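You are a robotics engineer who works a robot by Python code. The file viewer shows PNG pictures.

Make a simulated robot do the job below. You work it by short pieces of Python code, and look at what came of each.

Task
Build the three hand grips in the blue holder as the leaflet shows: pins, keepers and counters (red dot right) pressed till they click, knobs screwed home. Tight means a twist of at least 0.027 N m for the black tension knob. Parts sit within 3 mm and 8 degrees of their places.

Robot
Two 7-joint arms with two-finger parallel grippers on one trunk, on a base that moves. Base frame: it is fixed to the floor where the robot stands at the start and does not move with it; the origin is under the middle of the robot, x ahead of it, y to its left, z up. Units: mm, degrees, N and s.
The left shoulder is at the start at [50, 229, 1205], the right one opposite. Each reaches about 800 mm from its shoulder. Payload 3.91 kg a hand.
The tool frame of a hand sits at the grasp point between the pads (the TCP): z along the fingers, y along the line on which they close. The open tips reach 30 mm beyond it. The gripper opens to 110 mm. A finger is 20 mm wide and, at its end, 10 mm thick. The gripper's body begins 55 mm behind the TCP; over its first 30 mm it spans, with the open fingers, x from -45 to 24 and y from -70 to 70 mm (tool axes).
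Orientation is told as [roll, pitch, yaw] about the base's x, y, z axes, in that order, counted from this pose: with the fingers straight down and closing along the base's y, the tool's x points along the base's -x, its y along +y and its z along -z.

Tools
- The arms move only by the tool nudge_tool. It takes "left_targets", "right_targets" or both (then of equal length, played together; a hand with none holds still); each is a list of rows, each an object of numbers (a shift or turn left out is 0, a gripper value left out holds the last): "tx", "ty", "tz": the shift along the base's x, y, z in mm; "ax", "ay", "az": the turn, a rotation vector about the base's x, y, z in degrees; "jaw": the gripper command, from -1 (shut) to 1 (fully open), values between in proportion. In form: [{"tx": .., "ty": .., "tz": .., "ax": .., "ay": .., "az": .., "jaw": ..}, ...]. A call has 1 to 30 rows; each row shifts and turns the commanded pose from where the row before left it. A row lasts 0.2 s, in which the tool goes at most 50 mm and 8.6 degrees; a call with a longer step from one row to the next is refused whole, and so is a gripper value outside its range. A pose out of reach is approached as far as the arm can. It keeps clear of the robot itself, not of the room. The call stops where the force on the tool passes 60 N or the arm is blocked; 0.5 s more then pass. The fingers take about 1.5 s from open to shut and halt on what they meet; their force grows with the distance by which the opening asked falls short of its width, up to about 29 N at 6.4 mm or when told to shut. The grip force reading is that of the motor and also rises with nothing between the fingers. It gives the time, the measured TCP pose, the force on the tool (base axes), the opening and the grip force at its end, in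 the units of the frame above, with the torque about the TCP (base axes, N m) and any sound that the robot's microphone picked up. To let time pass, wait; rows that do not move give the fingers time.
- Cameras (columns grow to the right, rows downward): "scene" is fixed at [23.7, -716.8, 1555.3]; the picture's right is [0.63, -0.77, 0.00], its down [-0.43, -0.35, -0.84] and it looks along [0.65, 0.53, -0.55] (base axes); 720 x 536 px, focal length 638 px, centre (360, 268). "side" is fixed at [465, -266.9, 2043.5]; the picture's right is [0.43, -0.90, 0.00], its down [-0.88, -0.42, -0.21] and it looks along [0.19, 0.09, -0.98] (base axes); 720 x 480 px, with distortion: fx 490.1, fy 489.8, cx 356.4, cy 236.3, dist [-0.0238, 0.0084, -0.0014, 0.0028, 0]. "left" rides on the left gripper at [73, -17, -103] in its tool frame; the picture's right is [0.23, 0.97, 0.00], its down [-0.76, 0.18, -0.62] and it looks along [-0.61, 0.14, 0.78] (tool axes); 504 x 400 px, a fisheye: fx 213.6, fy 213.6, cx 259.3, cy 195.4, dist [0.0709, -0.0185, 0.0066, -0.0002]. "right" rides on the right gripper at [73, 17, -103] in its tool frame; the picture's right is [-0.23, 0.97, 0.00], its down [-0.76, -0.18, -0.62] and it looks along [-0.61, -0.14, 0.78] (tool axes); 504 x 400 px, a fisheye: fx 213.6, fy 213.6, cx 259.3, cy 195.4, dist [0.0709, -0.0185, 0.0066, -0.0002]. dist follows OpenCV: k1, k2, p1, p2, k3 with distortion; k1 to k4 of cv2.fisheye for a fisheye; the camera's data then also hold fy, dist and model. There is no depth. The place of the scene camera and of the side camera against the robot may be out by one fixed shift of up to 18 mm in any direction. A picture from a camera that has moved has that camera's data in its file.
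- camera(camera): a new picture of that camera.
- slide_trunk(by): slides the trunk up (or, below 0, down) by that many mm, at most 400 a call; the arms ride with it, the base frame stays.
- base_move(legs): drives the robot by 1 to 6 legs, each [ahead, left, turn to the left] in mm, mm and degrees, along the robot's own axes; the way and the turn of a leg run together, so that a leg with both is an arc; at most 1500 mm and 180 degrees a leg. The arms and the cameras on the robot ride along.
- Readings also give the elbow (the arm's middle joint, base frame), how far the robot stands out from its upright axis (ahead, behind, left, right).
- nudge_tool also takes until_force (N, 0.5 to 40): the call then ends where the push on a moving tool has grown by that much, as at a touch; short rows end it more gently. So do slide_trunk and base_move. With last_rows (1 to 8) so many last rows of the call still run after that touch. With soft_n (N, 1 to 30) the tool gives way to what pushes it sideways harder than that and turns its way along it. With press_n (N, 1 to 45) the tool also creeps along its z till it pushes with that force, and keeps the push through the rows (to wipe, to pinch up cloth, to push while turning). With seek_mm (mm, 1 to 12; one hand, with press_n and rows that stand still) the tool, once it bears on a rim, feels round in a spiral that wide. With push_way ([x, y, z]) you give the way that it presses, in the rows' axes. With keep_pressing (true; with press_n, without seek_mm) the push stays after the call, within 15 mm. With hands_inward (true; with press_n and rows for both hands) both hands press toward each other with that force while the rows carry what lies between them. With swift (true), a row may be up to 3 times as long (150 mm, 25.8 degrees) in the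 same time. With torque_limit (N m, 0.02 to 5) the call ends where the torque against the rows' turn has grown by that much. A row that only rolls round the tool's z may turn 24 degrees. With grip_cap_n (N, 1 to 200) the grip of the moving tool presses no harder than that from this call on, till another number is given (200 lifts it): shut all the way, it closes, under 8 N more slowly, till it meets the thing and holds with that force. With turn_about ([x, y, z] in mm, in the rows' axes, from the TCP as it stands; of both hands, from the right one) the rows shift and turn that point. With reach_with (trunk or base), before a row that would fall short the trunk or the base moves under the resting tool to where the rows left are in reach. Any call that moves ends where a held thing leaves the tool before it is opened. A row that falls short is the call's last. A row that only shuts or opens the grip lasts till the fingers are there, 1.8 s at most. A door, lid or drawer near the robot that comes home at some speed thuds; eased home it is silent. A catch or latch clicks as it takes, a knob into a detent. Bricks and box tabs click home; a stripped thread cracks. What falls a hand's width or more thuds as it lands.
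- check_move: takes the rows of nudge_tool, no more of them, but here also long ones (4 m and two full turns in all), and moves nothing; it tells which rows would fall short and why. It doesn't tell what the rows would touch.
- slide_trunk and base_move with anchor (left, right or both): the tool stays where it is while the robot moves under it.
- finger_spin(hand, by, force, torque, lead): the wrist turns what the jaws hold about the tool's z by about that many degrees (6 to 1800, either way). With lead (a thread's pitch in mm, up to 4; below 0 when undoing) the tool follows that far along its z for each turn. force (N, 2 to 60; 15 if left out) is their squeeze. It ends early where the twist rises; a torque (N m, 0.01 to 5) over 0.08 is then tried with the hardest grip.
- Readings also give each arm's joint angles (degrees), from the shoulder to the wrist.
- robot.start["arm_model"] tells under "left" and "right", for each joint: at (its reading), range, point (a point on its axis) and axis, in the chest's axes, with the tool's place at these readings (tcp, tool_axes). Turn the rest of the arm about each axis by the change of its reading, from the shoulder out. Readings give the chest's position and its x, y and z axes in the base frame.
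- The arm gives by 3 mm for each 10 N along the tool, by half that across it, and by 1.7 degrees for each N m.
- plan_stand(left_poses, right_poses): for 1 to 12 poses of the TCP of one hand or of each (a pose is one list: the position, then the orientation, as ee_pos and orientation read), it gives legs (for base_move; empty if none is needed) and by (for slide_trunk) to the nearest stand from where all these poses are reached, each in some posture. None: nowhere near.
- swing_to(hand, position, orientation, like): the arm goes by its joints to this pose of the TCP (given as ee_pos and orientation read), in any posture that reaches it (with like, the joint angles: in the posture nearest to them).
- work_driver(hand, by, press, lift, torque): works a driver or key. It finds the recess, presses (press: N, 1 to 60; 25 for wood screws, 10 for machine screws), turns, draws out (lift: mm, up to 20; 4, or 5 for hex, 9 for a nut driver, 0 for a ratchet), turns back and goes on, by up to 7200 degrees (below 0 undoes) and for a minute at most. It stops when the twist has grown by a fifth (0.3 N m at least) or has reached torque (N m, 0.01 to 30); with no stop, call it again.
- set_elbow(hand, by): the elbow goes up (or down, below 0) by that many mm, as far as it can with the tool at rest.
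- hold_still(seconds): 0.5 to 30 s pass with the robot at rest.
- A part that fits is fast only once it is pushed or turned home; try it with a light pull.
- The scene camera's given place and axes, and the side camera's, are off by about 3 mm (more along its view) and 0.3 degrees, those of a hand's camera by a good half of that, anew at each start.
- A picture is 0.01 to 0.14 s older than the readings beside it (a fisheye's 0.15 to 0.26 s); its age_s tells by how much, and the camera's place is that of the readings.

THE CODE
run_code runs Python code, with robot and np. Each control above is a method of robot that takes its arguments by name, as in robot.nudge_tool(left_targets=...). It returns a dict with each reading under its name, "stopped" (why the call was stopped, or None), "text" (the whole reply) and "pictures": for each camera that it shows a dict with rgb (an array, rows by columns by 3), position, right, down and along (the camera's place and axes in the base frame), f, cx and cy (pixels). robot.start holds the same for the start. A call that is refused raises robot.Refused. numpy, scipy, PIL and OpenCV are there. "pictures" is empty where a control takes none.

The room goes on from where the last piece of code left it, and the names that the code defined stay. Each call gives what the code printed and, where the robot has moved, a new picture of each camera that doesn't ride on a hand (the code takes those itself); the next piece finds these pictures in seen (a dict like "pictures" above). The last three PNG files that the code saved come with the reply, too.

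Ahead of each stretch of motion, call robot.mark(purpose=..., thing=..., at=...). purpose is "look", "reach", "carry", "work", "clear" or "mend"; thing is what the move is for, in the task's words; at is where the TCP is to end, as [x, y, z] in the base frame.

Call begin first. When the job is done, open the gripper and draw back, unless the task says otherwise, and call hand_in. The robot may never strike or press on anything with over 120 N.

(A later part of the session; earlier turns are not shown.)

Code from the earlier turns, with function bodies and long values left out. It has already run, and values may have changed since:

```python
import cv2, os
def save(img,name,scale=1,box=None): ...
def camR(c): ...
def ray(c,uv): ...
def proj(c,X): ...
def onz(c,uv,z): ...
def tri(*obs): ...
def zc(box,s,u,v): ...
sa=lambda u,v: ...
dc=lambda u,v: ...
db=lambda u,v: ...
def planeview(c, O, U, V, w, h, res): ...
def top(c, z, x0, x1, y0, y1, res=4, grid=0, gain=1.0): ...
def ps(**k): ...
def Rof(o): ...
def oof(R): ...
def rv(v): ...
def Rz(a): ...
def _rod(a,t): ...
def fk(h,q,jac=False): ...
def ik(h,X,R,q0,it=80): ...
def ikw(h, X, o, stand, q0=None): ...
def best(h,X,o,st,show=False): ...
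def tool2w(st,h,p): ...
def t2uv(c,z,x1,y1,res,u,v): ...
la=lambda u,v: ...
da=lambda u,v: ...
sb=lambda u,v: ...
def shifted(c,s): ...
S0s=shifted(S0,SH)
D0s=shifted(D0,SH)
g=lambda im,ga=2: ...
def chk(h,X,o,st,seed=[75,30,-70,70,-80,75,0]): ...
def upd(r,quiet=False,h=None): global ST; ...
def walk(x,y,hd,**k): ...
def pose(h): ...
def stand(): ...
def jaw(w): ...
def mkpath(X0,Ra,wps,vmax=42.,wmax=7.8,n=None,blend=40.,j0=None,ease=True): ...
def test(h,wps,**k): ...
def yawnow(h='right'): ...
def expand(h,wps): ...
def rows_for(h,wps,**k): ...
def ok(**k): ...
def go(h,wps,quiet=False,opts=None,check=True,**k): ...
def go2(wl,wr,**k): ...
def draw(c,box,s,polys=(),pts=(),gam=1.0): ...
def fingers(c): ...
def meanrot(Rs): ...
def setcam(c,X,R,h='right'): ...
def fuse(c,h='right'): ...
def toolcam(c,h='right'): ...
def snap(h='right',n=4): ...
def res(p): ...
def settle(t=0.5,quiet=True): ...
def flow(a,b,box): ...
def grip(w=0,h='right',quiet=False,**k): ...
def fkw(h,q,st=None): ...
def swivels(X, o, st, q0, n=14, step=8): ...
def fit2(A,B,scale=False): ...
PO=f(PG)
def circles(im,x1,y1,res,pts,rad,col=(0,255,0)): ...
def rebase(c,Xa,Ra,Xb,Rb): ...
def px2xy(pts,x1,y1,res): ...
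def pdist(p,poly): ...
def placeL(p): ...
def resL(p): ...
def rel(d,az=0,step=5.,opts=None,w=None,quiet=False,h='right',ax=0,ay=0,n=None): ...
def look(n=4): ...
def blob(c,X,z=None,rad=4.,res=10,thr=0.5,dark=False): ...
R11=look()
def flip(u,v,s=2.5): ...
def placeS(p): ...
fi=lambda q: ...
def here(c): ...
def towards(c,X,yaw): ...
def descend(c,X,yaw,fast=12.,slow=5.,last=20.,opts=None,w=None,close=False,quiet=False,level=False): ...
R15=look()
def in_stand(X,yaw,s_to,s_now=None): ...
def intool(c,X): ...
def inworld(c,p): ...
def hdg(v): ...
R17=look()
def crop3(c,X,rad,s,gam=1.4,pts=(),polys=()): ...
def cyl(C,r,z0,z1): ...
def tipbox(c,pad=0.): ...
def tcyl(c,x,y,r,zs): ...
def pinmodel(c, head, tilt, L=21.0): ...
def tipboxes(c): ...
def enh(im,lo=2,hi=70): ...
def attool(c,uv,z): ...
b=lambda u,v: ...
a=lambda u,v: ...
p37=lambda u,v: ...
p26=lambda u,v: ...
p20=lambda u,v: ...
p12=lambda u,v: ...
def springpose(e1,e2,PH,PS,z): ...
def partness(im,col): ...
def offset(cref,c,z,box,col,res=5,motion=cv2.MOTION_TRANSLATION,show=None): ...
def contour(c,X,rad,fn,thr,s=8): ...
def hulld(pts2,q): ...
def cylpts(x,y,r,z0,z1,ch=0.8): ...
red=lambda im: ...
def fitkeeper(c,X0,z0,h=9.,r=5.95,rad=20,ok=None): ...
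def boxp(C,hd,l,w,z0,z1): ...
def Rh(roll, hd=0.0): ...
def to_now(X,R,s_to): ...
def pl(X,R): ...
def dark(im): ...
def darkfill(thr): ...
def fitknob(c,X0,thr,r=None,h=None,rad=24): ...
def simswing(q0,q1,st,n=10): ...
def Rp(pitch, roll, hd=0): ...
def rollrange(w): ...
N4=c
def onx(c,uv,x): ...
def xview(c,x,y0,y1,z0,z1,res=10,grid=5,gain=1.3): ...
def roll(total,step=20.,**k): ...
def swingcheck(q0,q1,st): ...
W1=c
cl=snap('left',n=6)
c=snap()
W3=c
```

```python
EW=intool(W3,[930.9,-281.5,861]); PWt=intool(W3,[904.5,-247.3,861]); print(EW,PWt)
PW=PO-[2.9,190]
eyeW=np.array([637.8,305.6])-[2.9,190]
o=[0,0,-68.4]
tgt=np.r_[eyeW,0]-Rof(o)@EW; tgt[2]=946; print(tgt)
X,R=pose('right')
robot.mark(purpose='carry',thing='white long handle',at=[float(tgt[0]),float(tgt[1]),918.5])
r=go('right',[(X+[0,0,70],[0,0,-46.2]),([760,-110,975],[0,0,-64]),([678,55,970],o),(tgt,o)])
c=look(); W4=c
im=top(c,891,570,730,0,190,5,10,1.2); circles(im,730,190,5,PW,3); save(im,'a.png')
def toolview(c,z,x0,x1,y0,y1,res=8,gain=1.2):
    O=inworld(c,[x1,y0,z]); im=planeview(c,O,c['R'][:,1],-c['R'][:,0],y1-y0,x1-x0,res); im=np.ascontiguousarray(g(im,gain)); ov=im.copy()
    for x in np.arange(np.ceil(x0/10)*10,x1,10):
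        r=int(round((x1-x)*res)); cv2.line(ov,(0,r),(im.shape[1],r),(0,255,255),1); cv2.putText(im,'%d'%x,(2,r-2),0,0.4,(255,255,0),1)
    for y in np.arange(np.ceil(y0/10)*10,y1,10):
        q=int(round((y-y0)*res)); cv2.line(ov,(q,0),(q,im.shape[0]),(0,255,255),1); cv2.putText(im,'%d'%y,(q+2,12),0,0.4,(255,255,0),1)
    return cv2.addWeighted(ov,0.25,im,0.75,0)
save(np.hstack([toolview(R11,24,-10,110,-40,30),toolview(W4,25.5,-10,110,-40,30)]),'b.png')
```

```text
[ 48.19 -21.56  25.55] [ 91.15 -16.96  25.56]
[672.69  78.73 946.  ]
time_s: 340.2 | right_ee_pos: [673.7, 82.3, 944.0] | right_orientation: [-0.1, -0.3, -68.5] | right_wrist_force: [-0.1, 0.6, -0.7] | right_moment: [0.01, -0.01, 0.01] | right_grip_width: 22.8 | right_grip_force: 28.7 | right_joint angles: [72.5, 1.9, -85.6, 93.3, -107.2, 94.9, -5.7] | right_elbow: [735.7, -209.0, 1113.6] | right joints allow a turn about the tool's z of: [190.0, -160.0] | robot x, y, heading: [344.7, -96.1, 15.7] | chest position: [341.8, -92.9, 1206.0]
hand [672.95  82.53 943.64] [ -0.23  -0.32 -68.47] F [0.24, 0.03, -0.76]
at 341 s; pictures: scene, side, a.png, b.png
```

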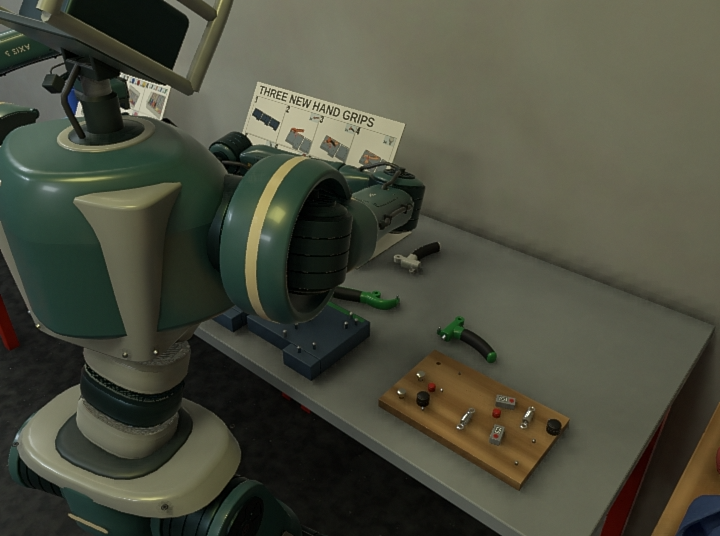

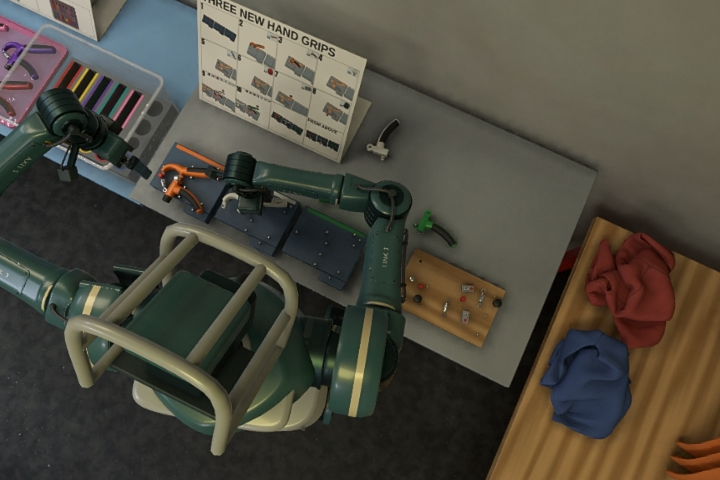

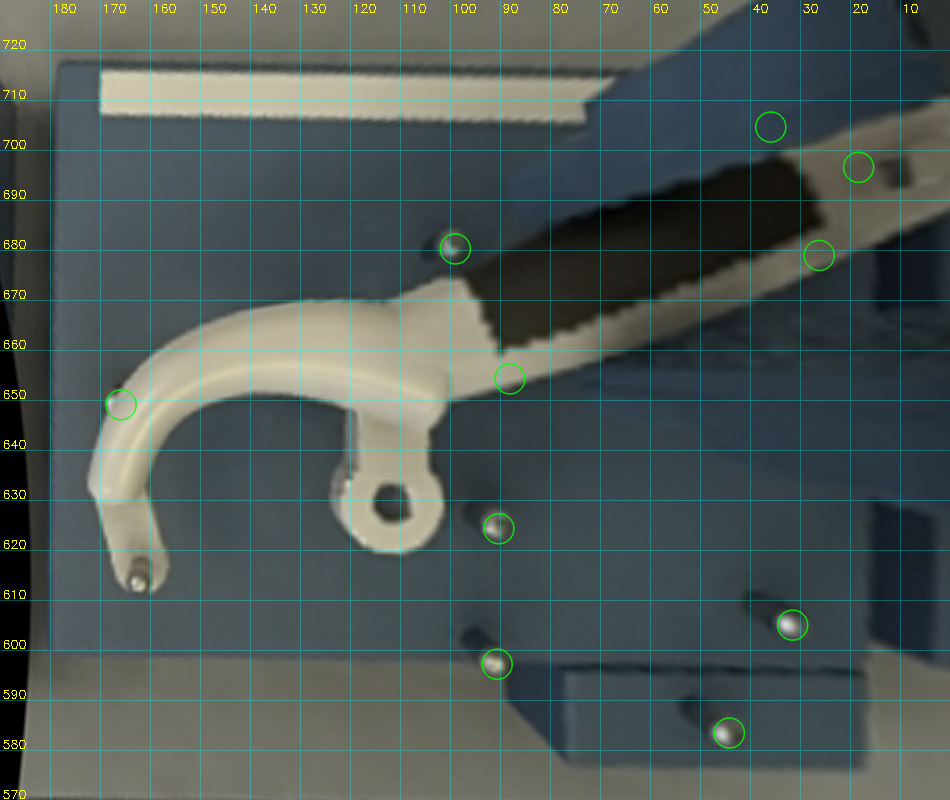

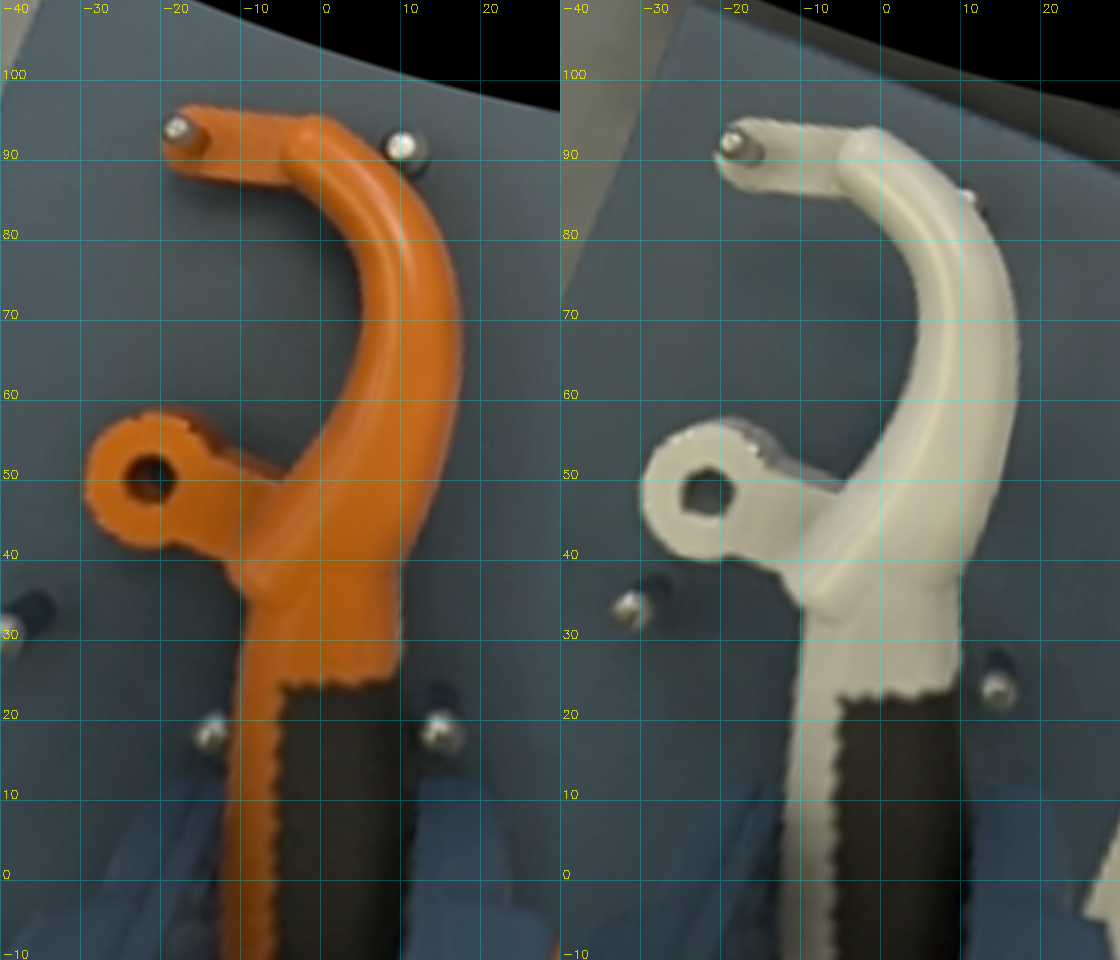

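```python
r=descend(W4,[673.0,79.8,930.5],-68.6,fast=5,slow=3,last=6)
c=look(); W5=c
def pegview(c,x0=-75,x1=110,y0=-90,y1=35,res=5): return toolview(c,c['X'][2]-891.5,x0,x1,y0,y1,res)
save(np.hstack([pegview(R11),pegview(W5)]),'a.png')
def pegfind(c,P,z=891.5,rad=2.5):
    im=top(c,z,P[0]-5,P[0]+5,P[1]-5,P[1]+5,10).astype(float).mean(2); im=cv2.GaussianBlur(im,(0,0),8)
    yy,xx=np.mgrid[:100,:100]; im[(xx-50)**2+(yy-50)**2>(rad*10)**2]=0
    v,u=np.unravel_index(im.argmax(),im.shape); return np.array([P[0]+5-v/10,P[1]+5-u/10,z])
for i in (0,1,2,6,7,8,9): print(i+1,intool(R11,pegfind(R11,PO[i]))[:2],intool(W5,pegfind(W5,PW[i]))[:2])
```

```text
time_s: 341.7 | right_ee_pos: [671.6, 77.4, 931.4] | right_orientation: [-0.2, -0.3, -68.5] | right_wrist_force: [0.2, -0.6, -0.1] | right_moment: [-0.01, 0.02, -0.03] | right_grip_width: 22.8 | right_grip_force: 28.6 | right_joint angles: [71.4, 2.8, -86.6, 93.9, -108.3, 93.8, -5.8] | right_elbow: [734.1, -215.1, 1109.3] | right joints allow a turn about the tool's z of: [190.0, -170.0] | robot x, y, heading: [344.7, -96.0, 15.7] | chest position: [341.8, -92.9, 1206.0]
hand [672.42  77.29 931.09] [ -0.19  -0.32 -68.49] F [-0.15, -0.2, -0.9]
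1 [92.24 10.27] [92.34 11.29]
2 [18.58 14.74] [19.24 16.11]
3 [ 18.27 -13.88] [ 18.23 -10.61]
7 [ 30.78 -41.05] [ 31.37 -39.26]
8 [ 41.01 -66.25] [ 41.81 -63.74]
9 [-17.08 -80.64] [-16.42 -78.81]
10 [  3.19 -96.05] [  4.02 -93.97]
at 342 s; pictures: scene, side, a.png
```

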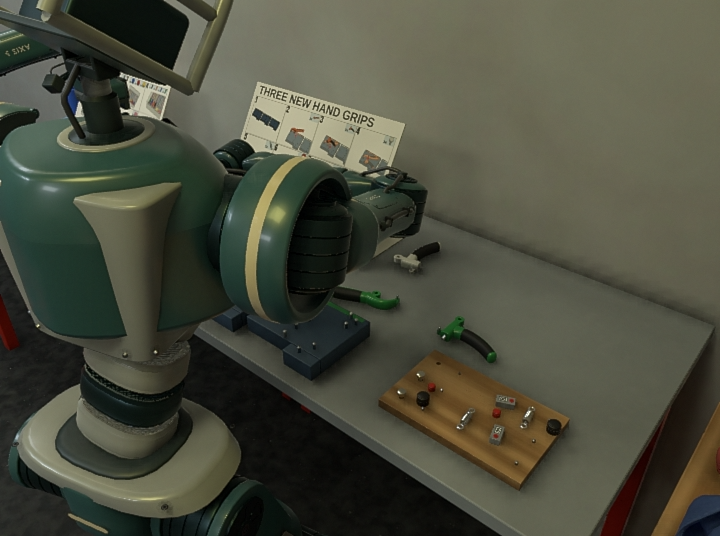

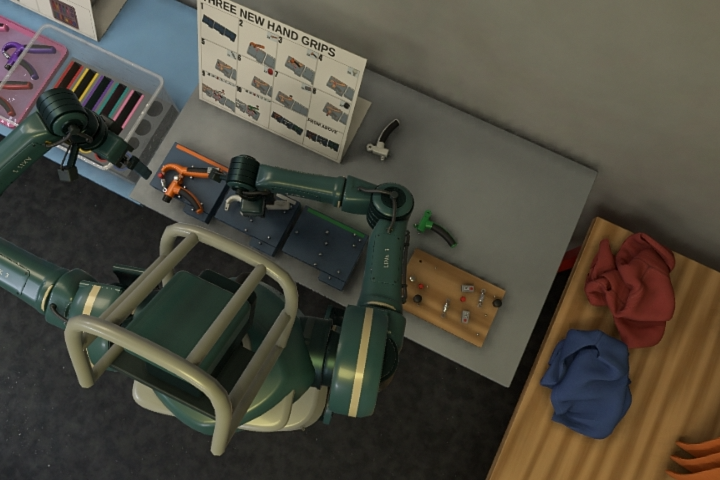

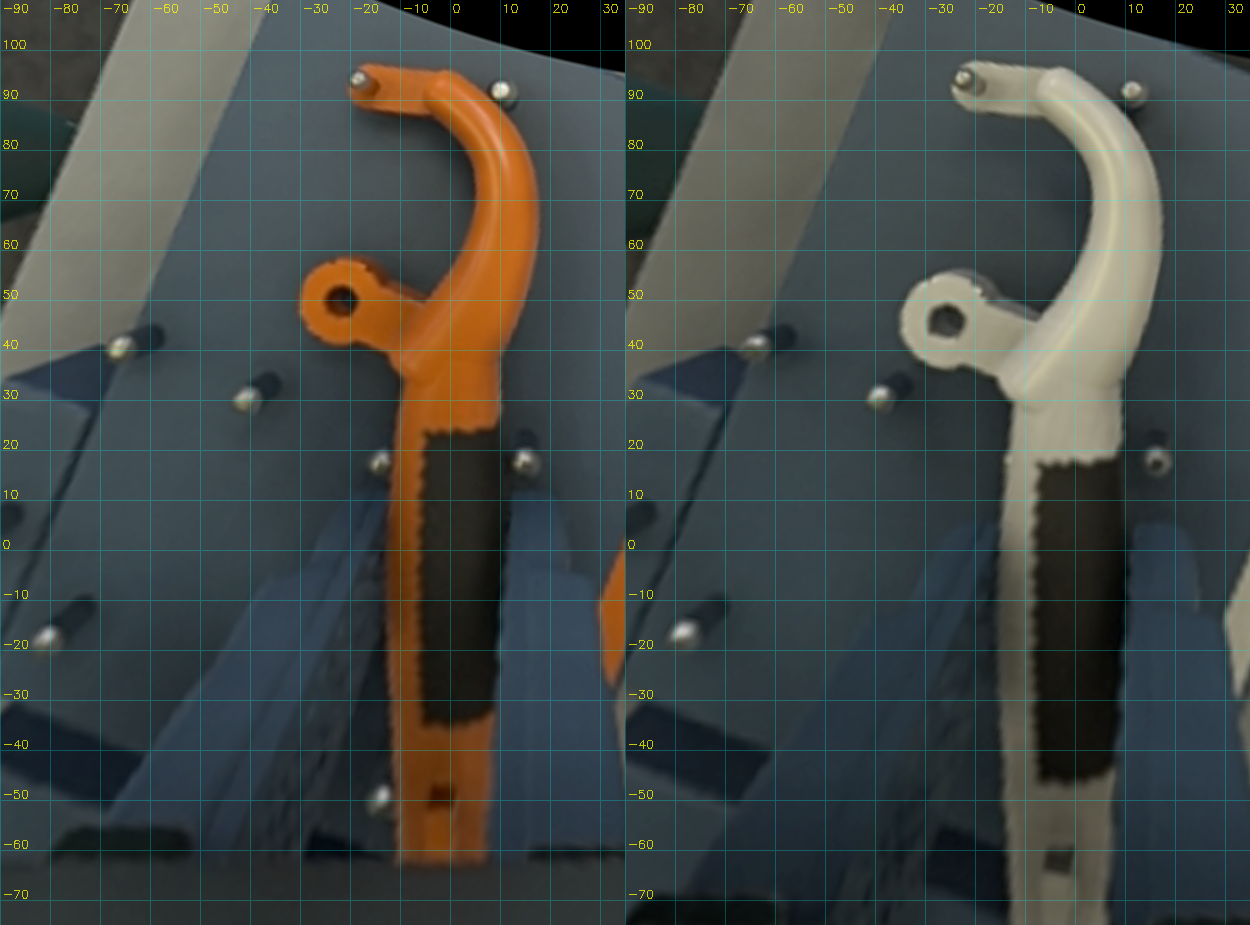

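```python
rows=[dict(tx=1.0,ty=2.5,tz=-0.5),dict(tz=-1.0)]+[dict(tz=-2.0) for i in range(7)]
r=upd(robot.nudge_tool(right_targets=rows,until_force=3),h='right')
c=look(); W6=c
save(np.hstack([pegview(R11),pegview(W6)]),'a.png')
for i in (0,1,2,6,7,8,9): print(i+1,intool(R11,pegfind(R11,PO[i]))[:2],intool(W6,pegfind(W6,PW[i]))[:2])
```

```text
time_s: 344.6 | right_ee_pos: [674.7, 78.7, 918.3] | right_orientation: [-0.2, -0.2, -68.5] | right_wrist_force: [-0.1, 0.3, 0.5] | right_moment: [0.05, 0.03, -0.02] | right_grip_width: 22.8 | right_grip_force: 29.1 | right_joint angles: [70.4, 2.6, -87.7, 92.5, -109.3, 92.4, -6.5] | right_elbow: [733.7, -212.3, 1104.2] | right joints allow a turn about the tool's z of: [190.0, -160.0] | robot x, y, heading: [344.7, -96.0, 15.7] | chest position: [341.7, -92.8, 1206.0] | stopped in row 9 (right hand): the force on the tool changed by as much as was asked; the commanded pose now lies on the row's line, as far along as the tool got
hand [674.55  78.86 918.28] [ -0.38  -0.28 -68.55] F [-1.69, -1.1, 0.1]
1 [92.24 10.27] [91.09  8.8 ]
2 [18.58 14.74] [17.81 13.63]
3 [ 18.27 -13.88] [ 17.71 -14.65]
7 [ 30.78 -41.05] [ 29.94 -41.62]
8 [ 41.01 -66.25] [ 40.03 -66.66]
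9 [-17.08 -80.64] [-17.9  -81.11]
10 [  3.19 -96.05] [  2.31 -96.81]
at 345 s; pictures: scene, side, a.png
```

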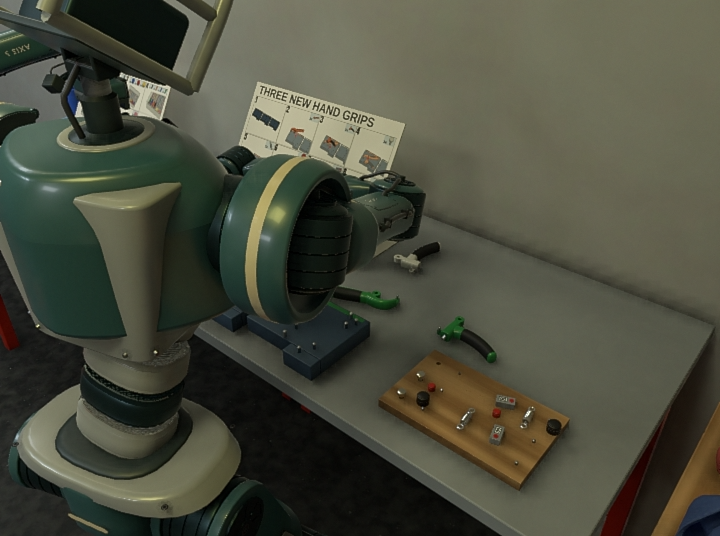

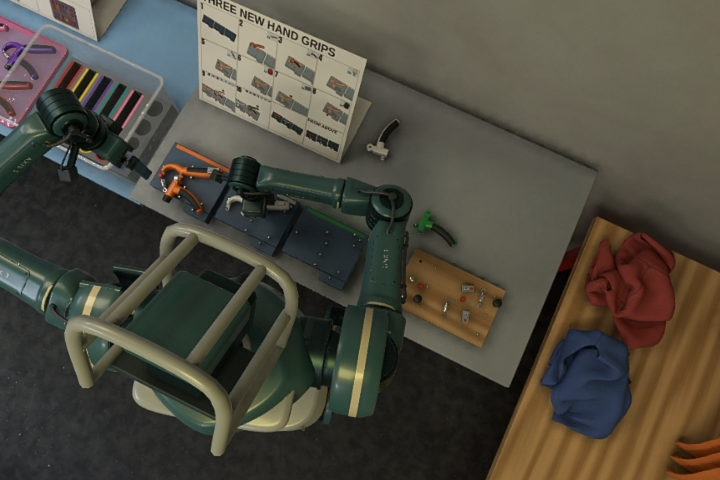

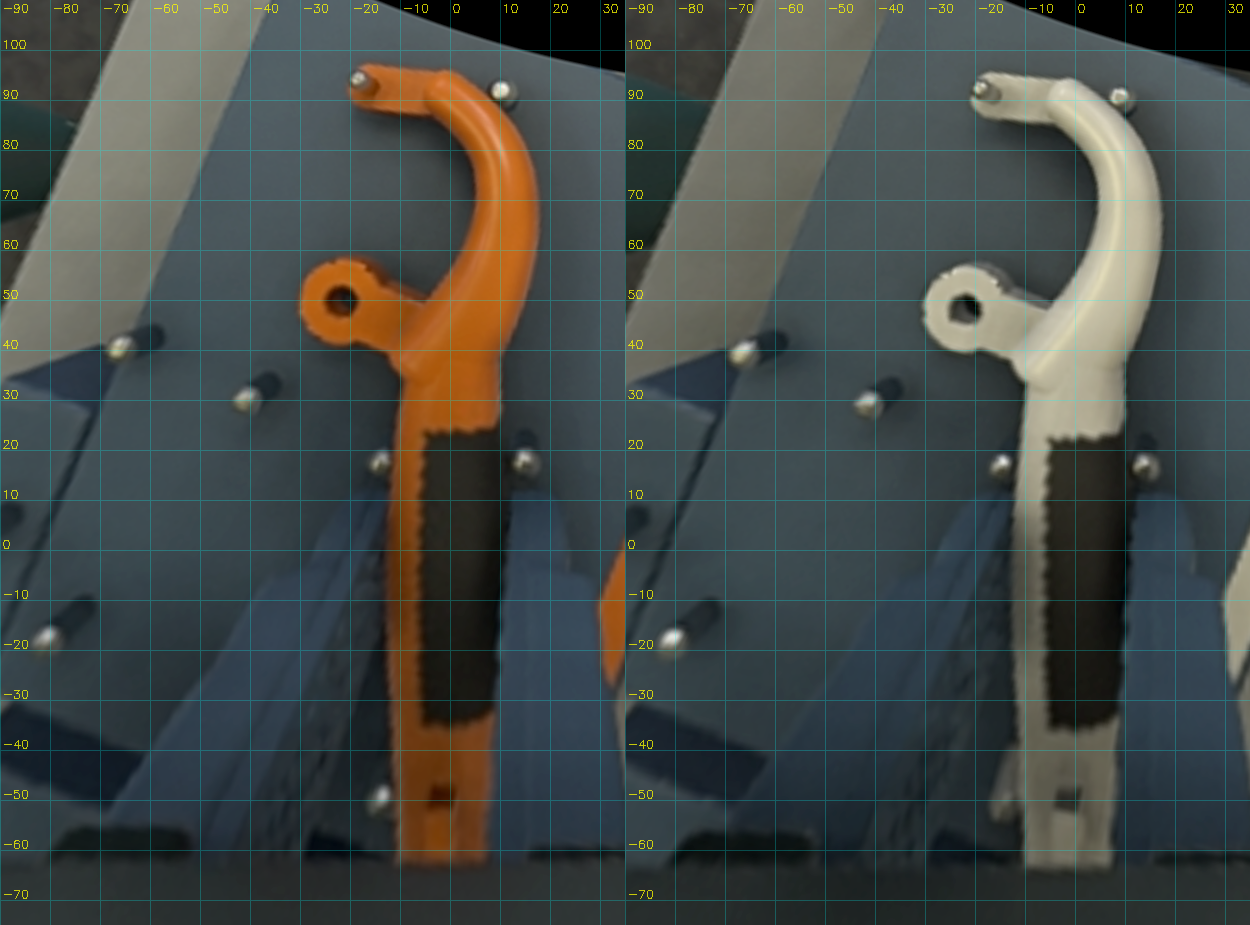

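```python
t=toolcam(W6)
def ont(c,uv,axis,val):
    d=ray(c,uv)[0]; return c['position']+d*(val-c['position'][axis])/d[axis]
for nm,uv in (('black L top',(240,493)),('black L',(207,570)),('black R top',(818,403)),('black R',(873,490)),('green L',(165,700)),('green R',(948,660)),('green L2',(210,583)),('green R2',(868,507))):
    uv=(uv[0]/2,uv[1]/2); print(nm,[np.round(ont(t,uv,0,x),1) for x in (18,24,30)],np.round(ont(t,uv,2,-55),1))
# leaflet edge in the pictures
E=np.array([[861,-36,850],[1009,-36,1113.]])
save(draw(S0s,(300,90,480,290),4,polys=[E],gam=1.2),'a.png')
save(draw(D0s,(300,40,420,180),6,polys=[E],gam=1.2),'b.png')
save(draw(N4,(330,0,470,140),6,polys=[np.linspace(E[0],E[1],10)],gam=1.2),'c.png')
```

```text
black L top [array([ 18. , -61.1, -50.9]), array([ 24. , -52.5, -56.6]), array([ 30. , -43.9, -62.3])] [ 22.3 -54.9 -55. ]
black L [array([ 18. , -59.7, -71.1]), array([ 24. , -51.3, -74.6]), array([ 30. , -42.8, -78. ])] [-10.1 -99.1 -55. ]
black R top [array([ 18. ,  59. , -51.7]), array([ 24. ,  54.3, -57.3]), array([ 30. ,  49.6, -62.9])] [ 21.6  56.2 -55. ]
black R [array([ 18. ,  58.3, -71.8]), array([ 24. ,  53.7, -75.2]), array([ 30. ,  49. , -78.6])] [-12.   81.5 -55. ]
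green L [array([ 18. , -57. , -97.9]), array([ 24. , -48.9, -98.4]), array([ 30. , -40.8, -98.9])] [-515.  -778.3  -55. ]
green R [array([ 18. ,  56.1, -98.7]), array([ 24. ,  51.7, -99.1]), array([ 30. ,  47.3, -99.5])] [-646.3  543.   -55. ]
green L2 [array([ 18., -57., -74.]), array([ 24. , -48.9, -77.1]), array([ 30. , -40.8, -80.3])] [ -18.5 -106.4  -55. ]
green R2 [array([ 18. ,  55.8, -74.3]), array([ 24. ,  51.5, -77.4]), array([ 30. ,  47.1, -80.5])] [-19.5  83.1 -55. ]
at 345 s; pictures: a.png, b.png, c.png
```

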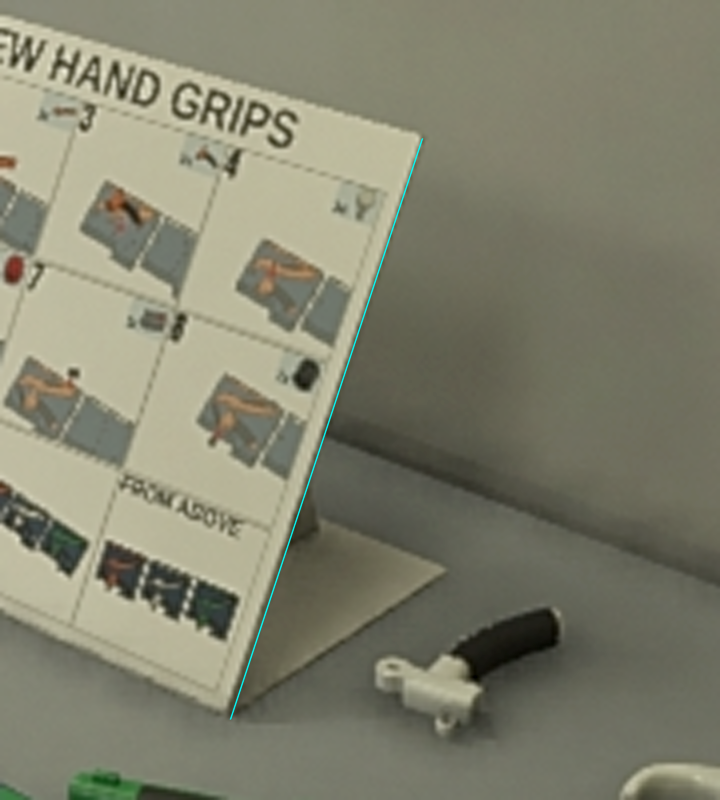

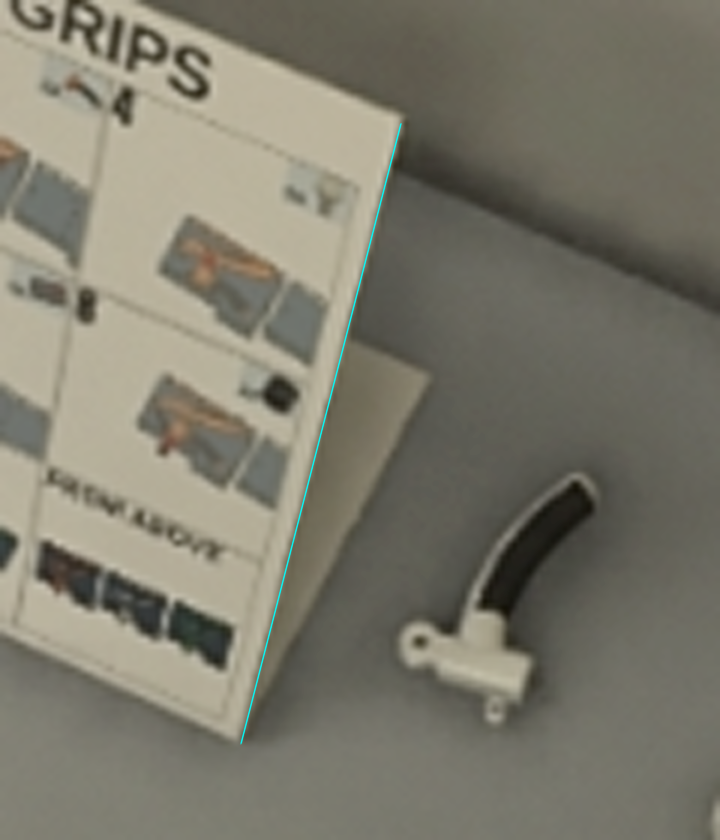

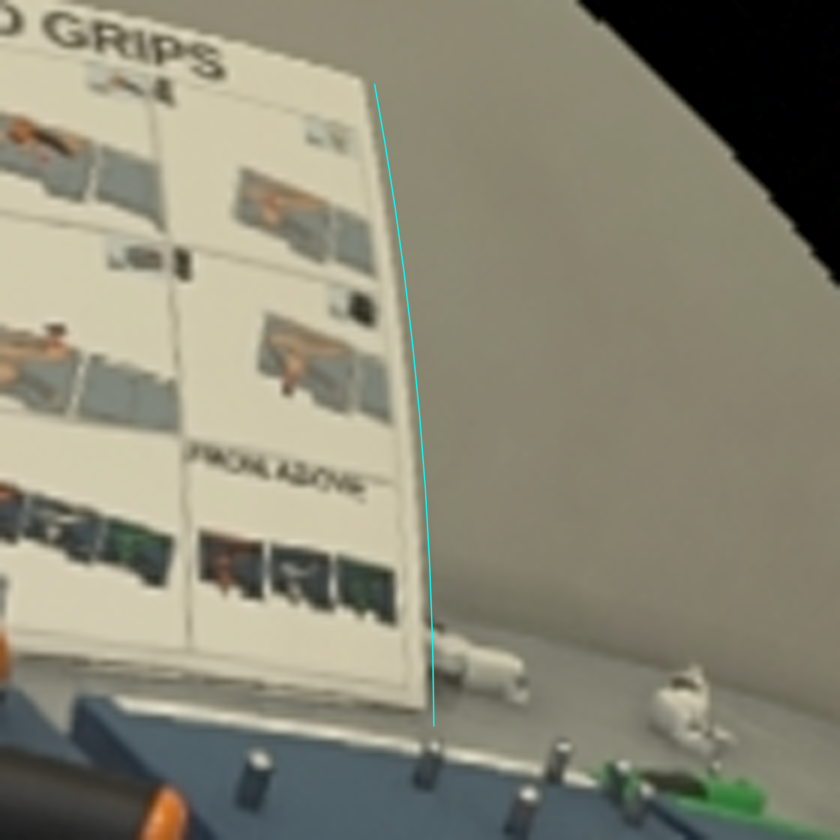

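```python
X,R=pose('right')
robot.mark(purpose='clear',thing='white long handle',at=[float(X[0]),float(X[1]),965.])
r=upd(robot.nudge_tool(right_targets=[{'jaw':jaw(32)},{'tz':5.}]),h='right',quiet=True)
robot.mark(purpose='reach',thing='white short handle',at=[983.,-111.,884.5])
r=go('right',[([X[0],X[1],972],[0,0,-68.5],32),([750,-130,980],[0,0,-40],35),([945,-150,965],[0,0,-12],35),([982,-115,940],[0,0,-10.5],35)],vmax=40)
c=look(); W7=c
save(top(c,862,900,1045,-160,-30,7,10,1.2),'a.png'); save(c['rgb'],'b.png',2)
```

```text
time_s: 349.5 | right_ee_pos: [982.7, -115.2, 937.2] | right_orientation: [0.2, -0.1, -10.5] | right_wrist_force: [0.4, 0.7, 0.6] | right_moment: [-0.02, -0.01, 0.02] | right_grip_width: 35.0 | right_grip_force: 0.1 | right_joint angles: [78.8, 21.9, -82.5, 51.8, -100.1, 86.1, -124.2] | right_elbow: [760.4, -314.1, 1152.6] | right joints allow a turn about the tool's z of: [300.0, -40.0] | robot x, y, heading: [344.7, -96.0, 15.7] | chest position: [341.7, -92.9, 1206.0]
hand [ 983.53 -115.02  937.72] [  0.1   -0.21 -10.53] F [0.33, 0.31, -0.02]
at 350 s; pictures: scene, side, a.png, b.png
```

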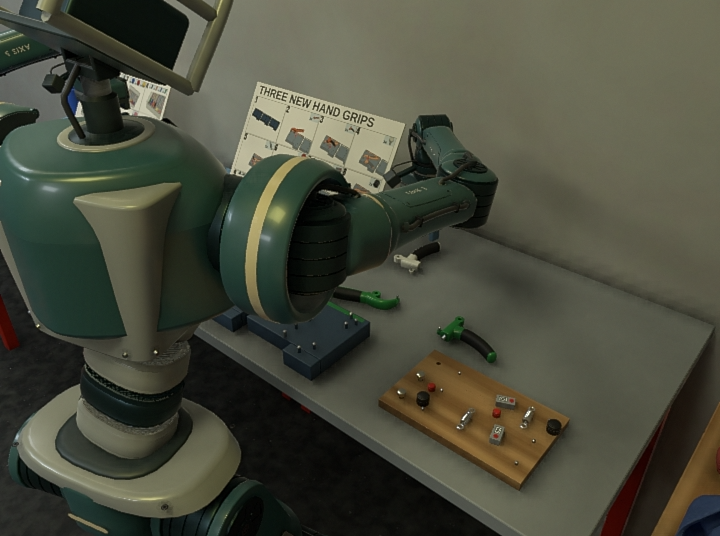

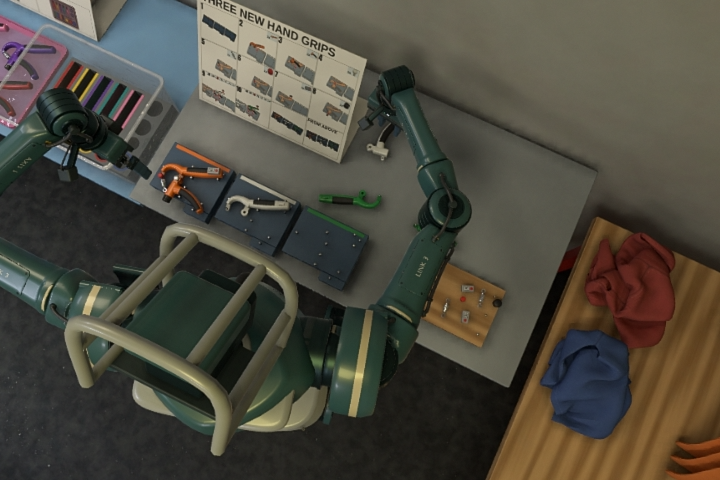

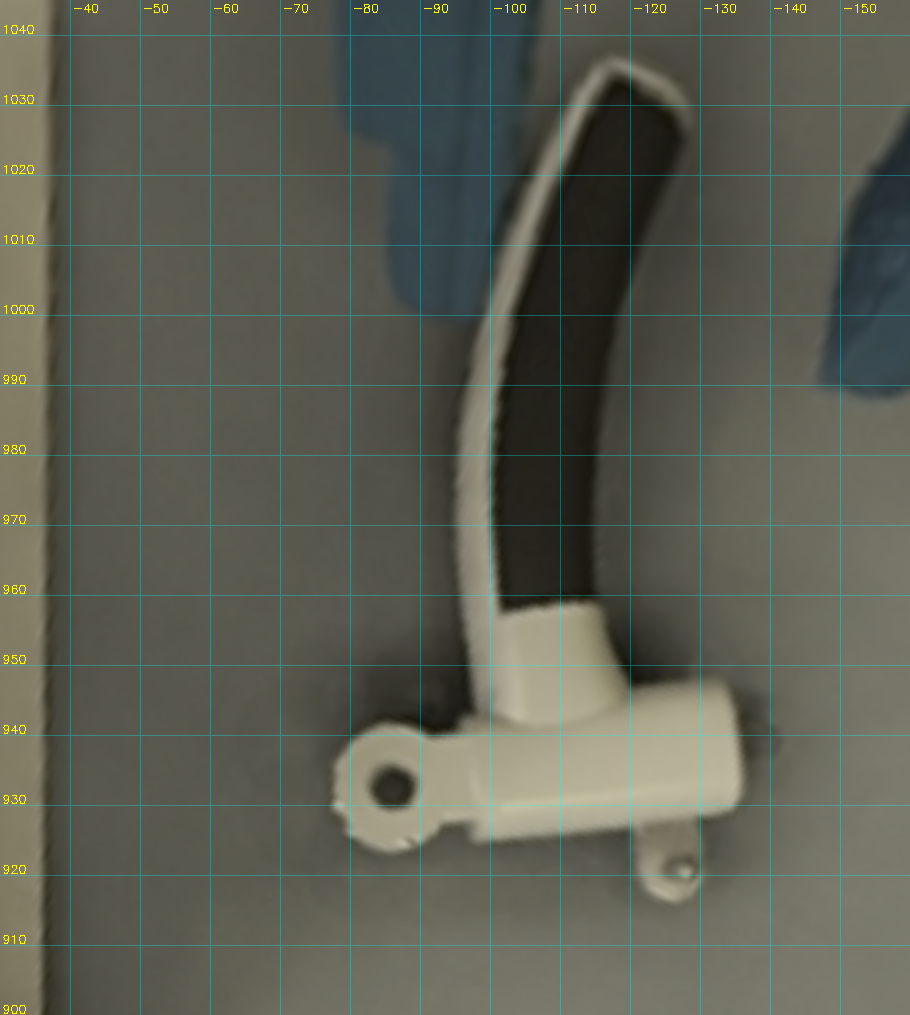

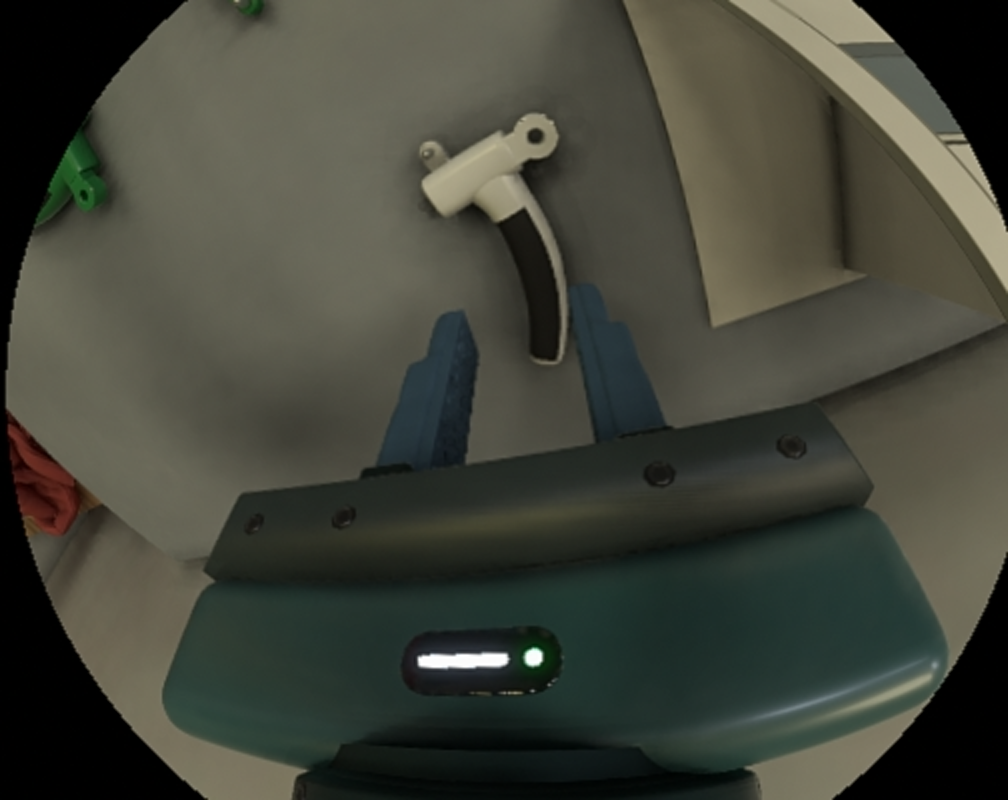

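```python
r=descend(W7,[982.7,-106.2,885.0],-6.3,fast=10,slow=5,last=20,w=34,opts=dict(until_force=3))
c=look(); W8=c
save(top(c,862,900,1045,-160,-30,7,10,1.2),'a.png')
```

```text
time_s: 352.6 | right_ee_pos: [979.2, -106.8, 885.4] | right_orientation: [0.1, -0.1, -6.2] | right_wrist_force: [-0.5, -0.5, 0.3] | right_moment: [-0.01, 0.02, -0.01] | right_grip_width: 35.0 | right_grip_force: 0.0 | right_joint angles: [74.5, 18.8, -84.0, 46.9, -101.4, 80.5, -129.5] | right_elbow: [753.0, -297.3, 1127.7] | right joints allow a turn about the tool's z of: [300.0, -40.0] | robot x, y, heading: [344.7, -96.0, 15.7] | chest position: [341.7, -92.8, 1206.0]
hand [ 979.15 -106.69  885.96] [ 0.06 -0.1  -6.26] F [0.09, 0.32, 0.15]
at 353 s; pictures: scene, side, a.png
```

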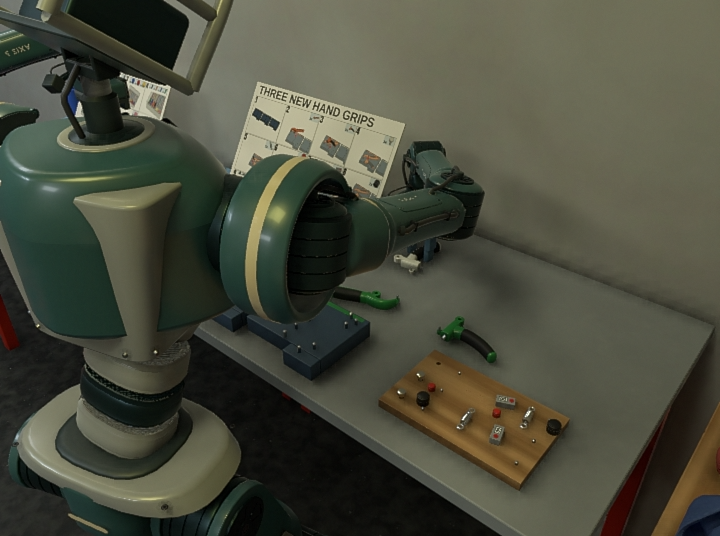

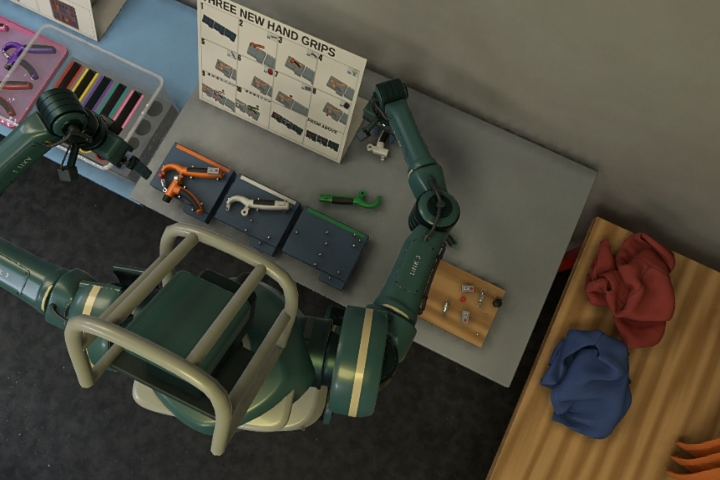

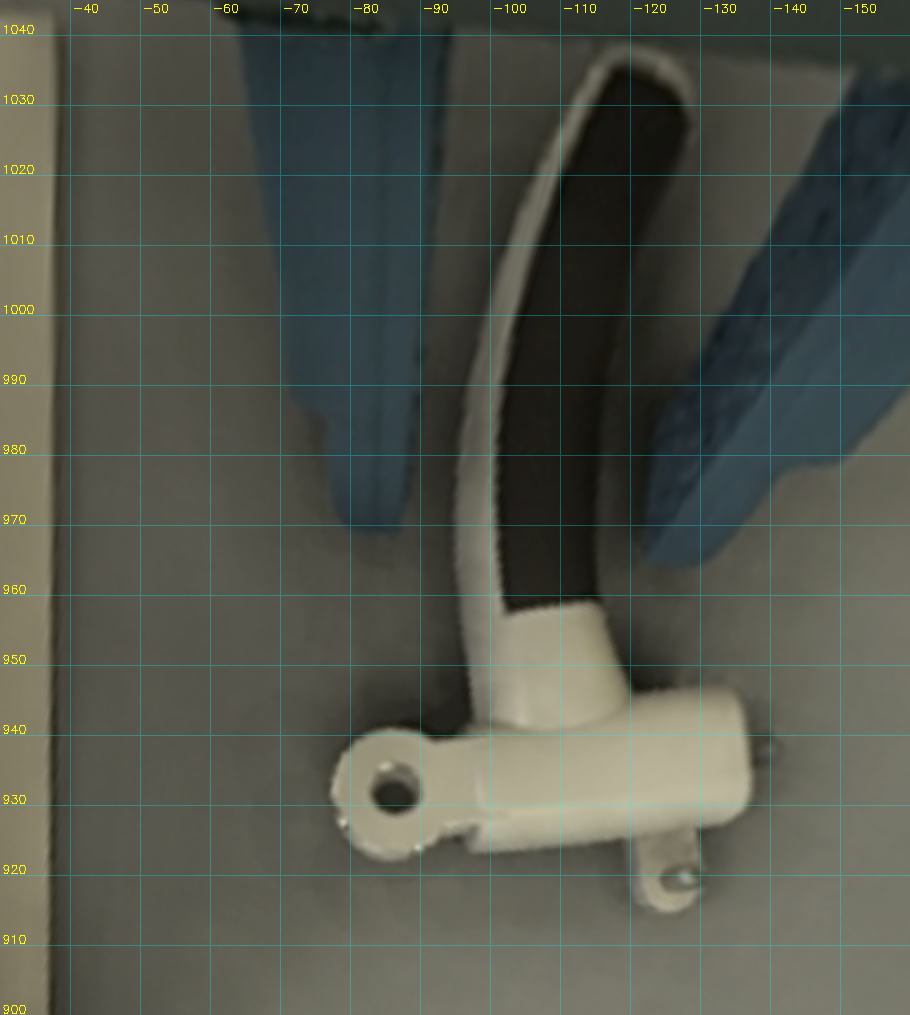

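```python
r=upd(robot.nudge_tool(right_targets=[{'tx':2.0,'ty':0.7},{'jaw':-1.}]),h='right')
c=snap(); W9=c; print(c['X'],R15['X'])
save(np.hstack([toolview(R17,R15['X'][2]-870.5,-55,85,-45,35,7),toolview(W9,W9['X'][2]-870.5,-55,85,-45,35,7)]),'a.png')
```

```text
time_s: 353.8 | right_ee_pos: [982.1, -106.0, 885.7] | right_orientation: [0.1, -0.1, -6.2] | right_wrist_force: [-0.4, 0.5, -0.1] | right_moment: [0.01, 0.0, 0.02] | right_grip_width: 19.9 | right_grip_force: 28.8 | right_joint angles: [74.5, 18.2, -84.0, 45.8, -101.4, 80.5, -130.1] | right_elbow: [755.0, -297.0, 1127.8] | right joints allow a turn about the tool's z of: [300.0, -40.0] | robot x, y, heading: [344.7, -96.0, 15.7] | chest position: [341.8, -92.9, 1206.0]
[ 981.94 -106.74  885.35] [1008.99 -478.23  883.71]
at 354 s; pictures: scene, side, a.png
```

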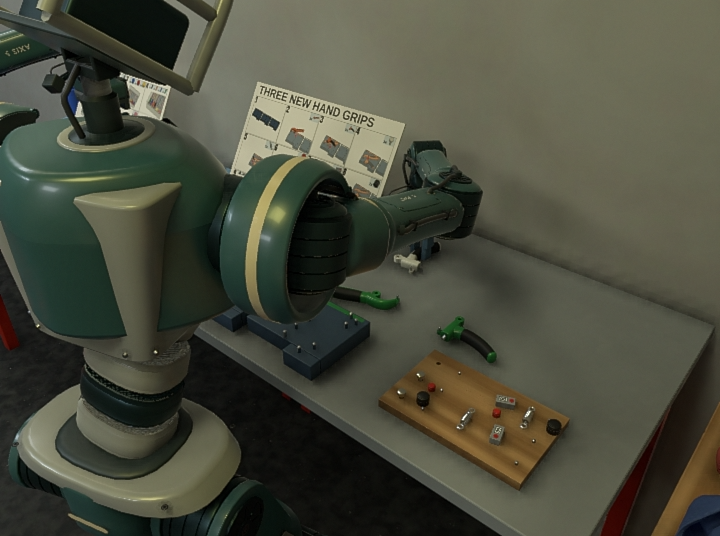

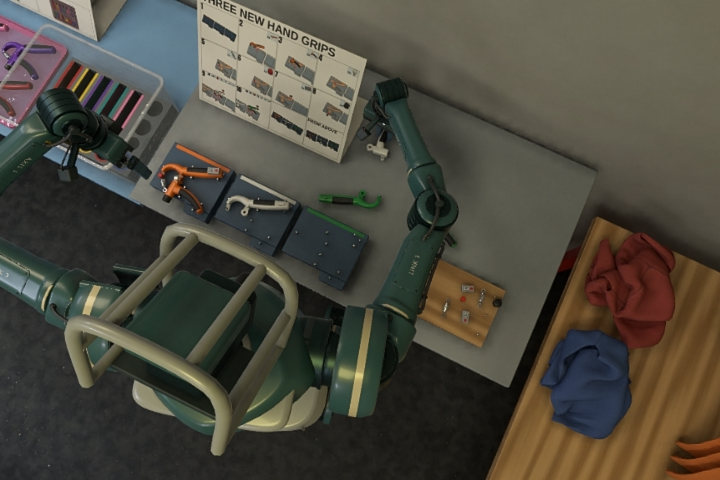

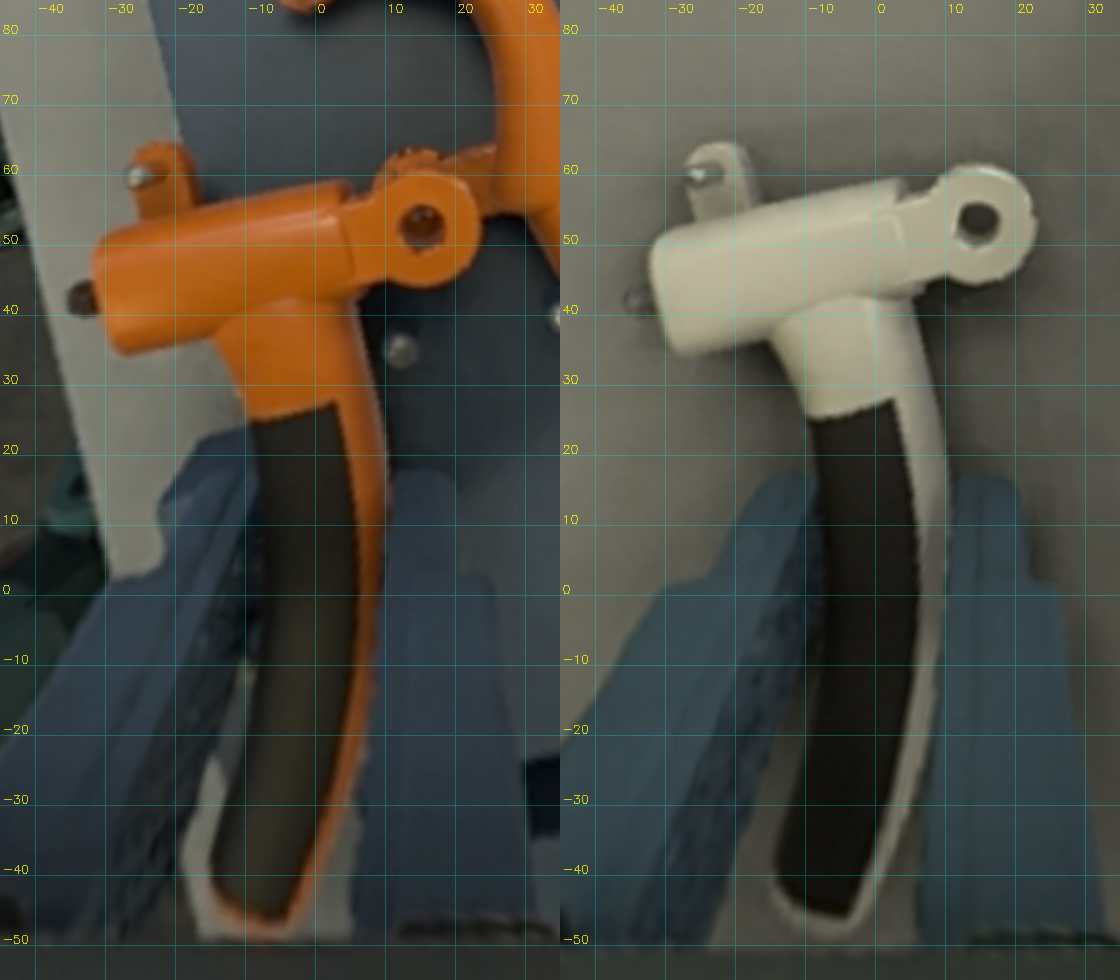

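```python
ES=np.array([53.0,14.6,W9['X'][2]-870.5])
eyeW=inworld(W6,EW)[:2]; print(eyeW)
o=[0,0,-105.8]
tgt=np.r_[eyeW,0]-Rof(o)@ES; tgt[2]=944; print(tgt)
X,R=pose('right')
robot.mark(purpose='carry',thing='white short handle',at=[float(tgt[0]),float(tgt[1]),917.5])
r=go('right',[(X+[0,-12,55],[0,0,-6.3]),([930,-160,970],[0,0,-15]),([700,-90,978],[0,0,-80]),([612,55,968],o),(tgt,o)])
c=look(); W10=c
ims=[top(cc,892.5,575,685,60,185,6,10,1.2) for cc in (W6,W10)]
for im in ims: circles(im,685,185,6,PW,3); circles(im,685,185,6,[eyeW],3,(255,0,0))
save(np.hstack(ims),'a.png')
print(offset(W6,W10,893,(615,675,135,172),'white',show='b.png'))
```

```text
[636.76 115.66]
[608.28  68.63 944.  ]
time_s: 357.9 | right_ee_pos: [605.1, 70.0, 945.7] | right_orientation: [-0.1, 0.0, -105.4] | right_wrist_force: [-0.5, -0.5, -0.4] | right_moment: [0.01, 0.0, 0.03] | right_grip_width: 19.9 | right_grip_force: 29.3 | right_joint angles: [72.5, 0.3, -88.4, 104.3, -106.6, 95.5, 44.3] | right_elbow: [732.3, -201.2, 1113.0] | right joints allow a turn about the tool's z of: [130.0, -220.0] | robot x, y, heading: [344.7, -96.1, 15.7] | chest position: [343.1, -92.6, 1206.4]
hand [604.81  69.26 946.17] [  -0.12   -0.01 -105.49] F [-0.3, 0.04, -0.02]
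(array([-1.77, -0.12], dtype=float32), 0.895)
at 358 s; pictures: scene, side, a.png, b.png
```

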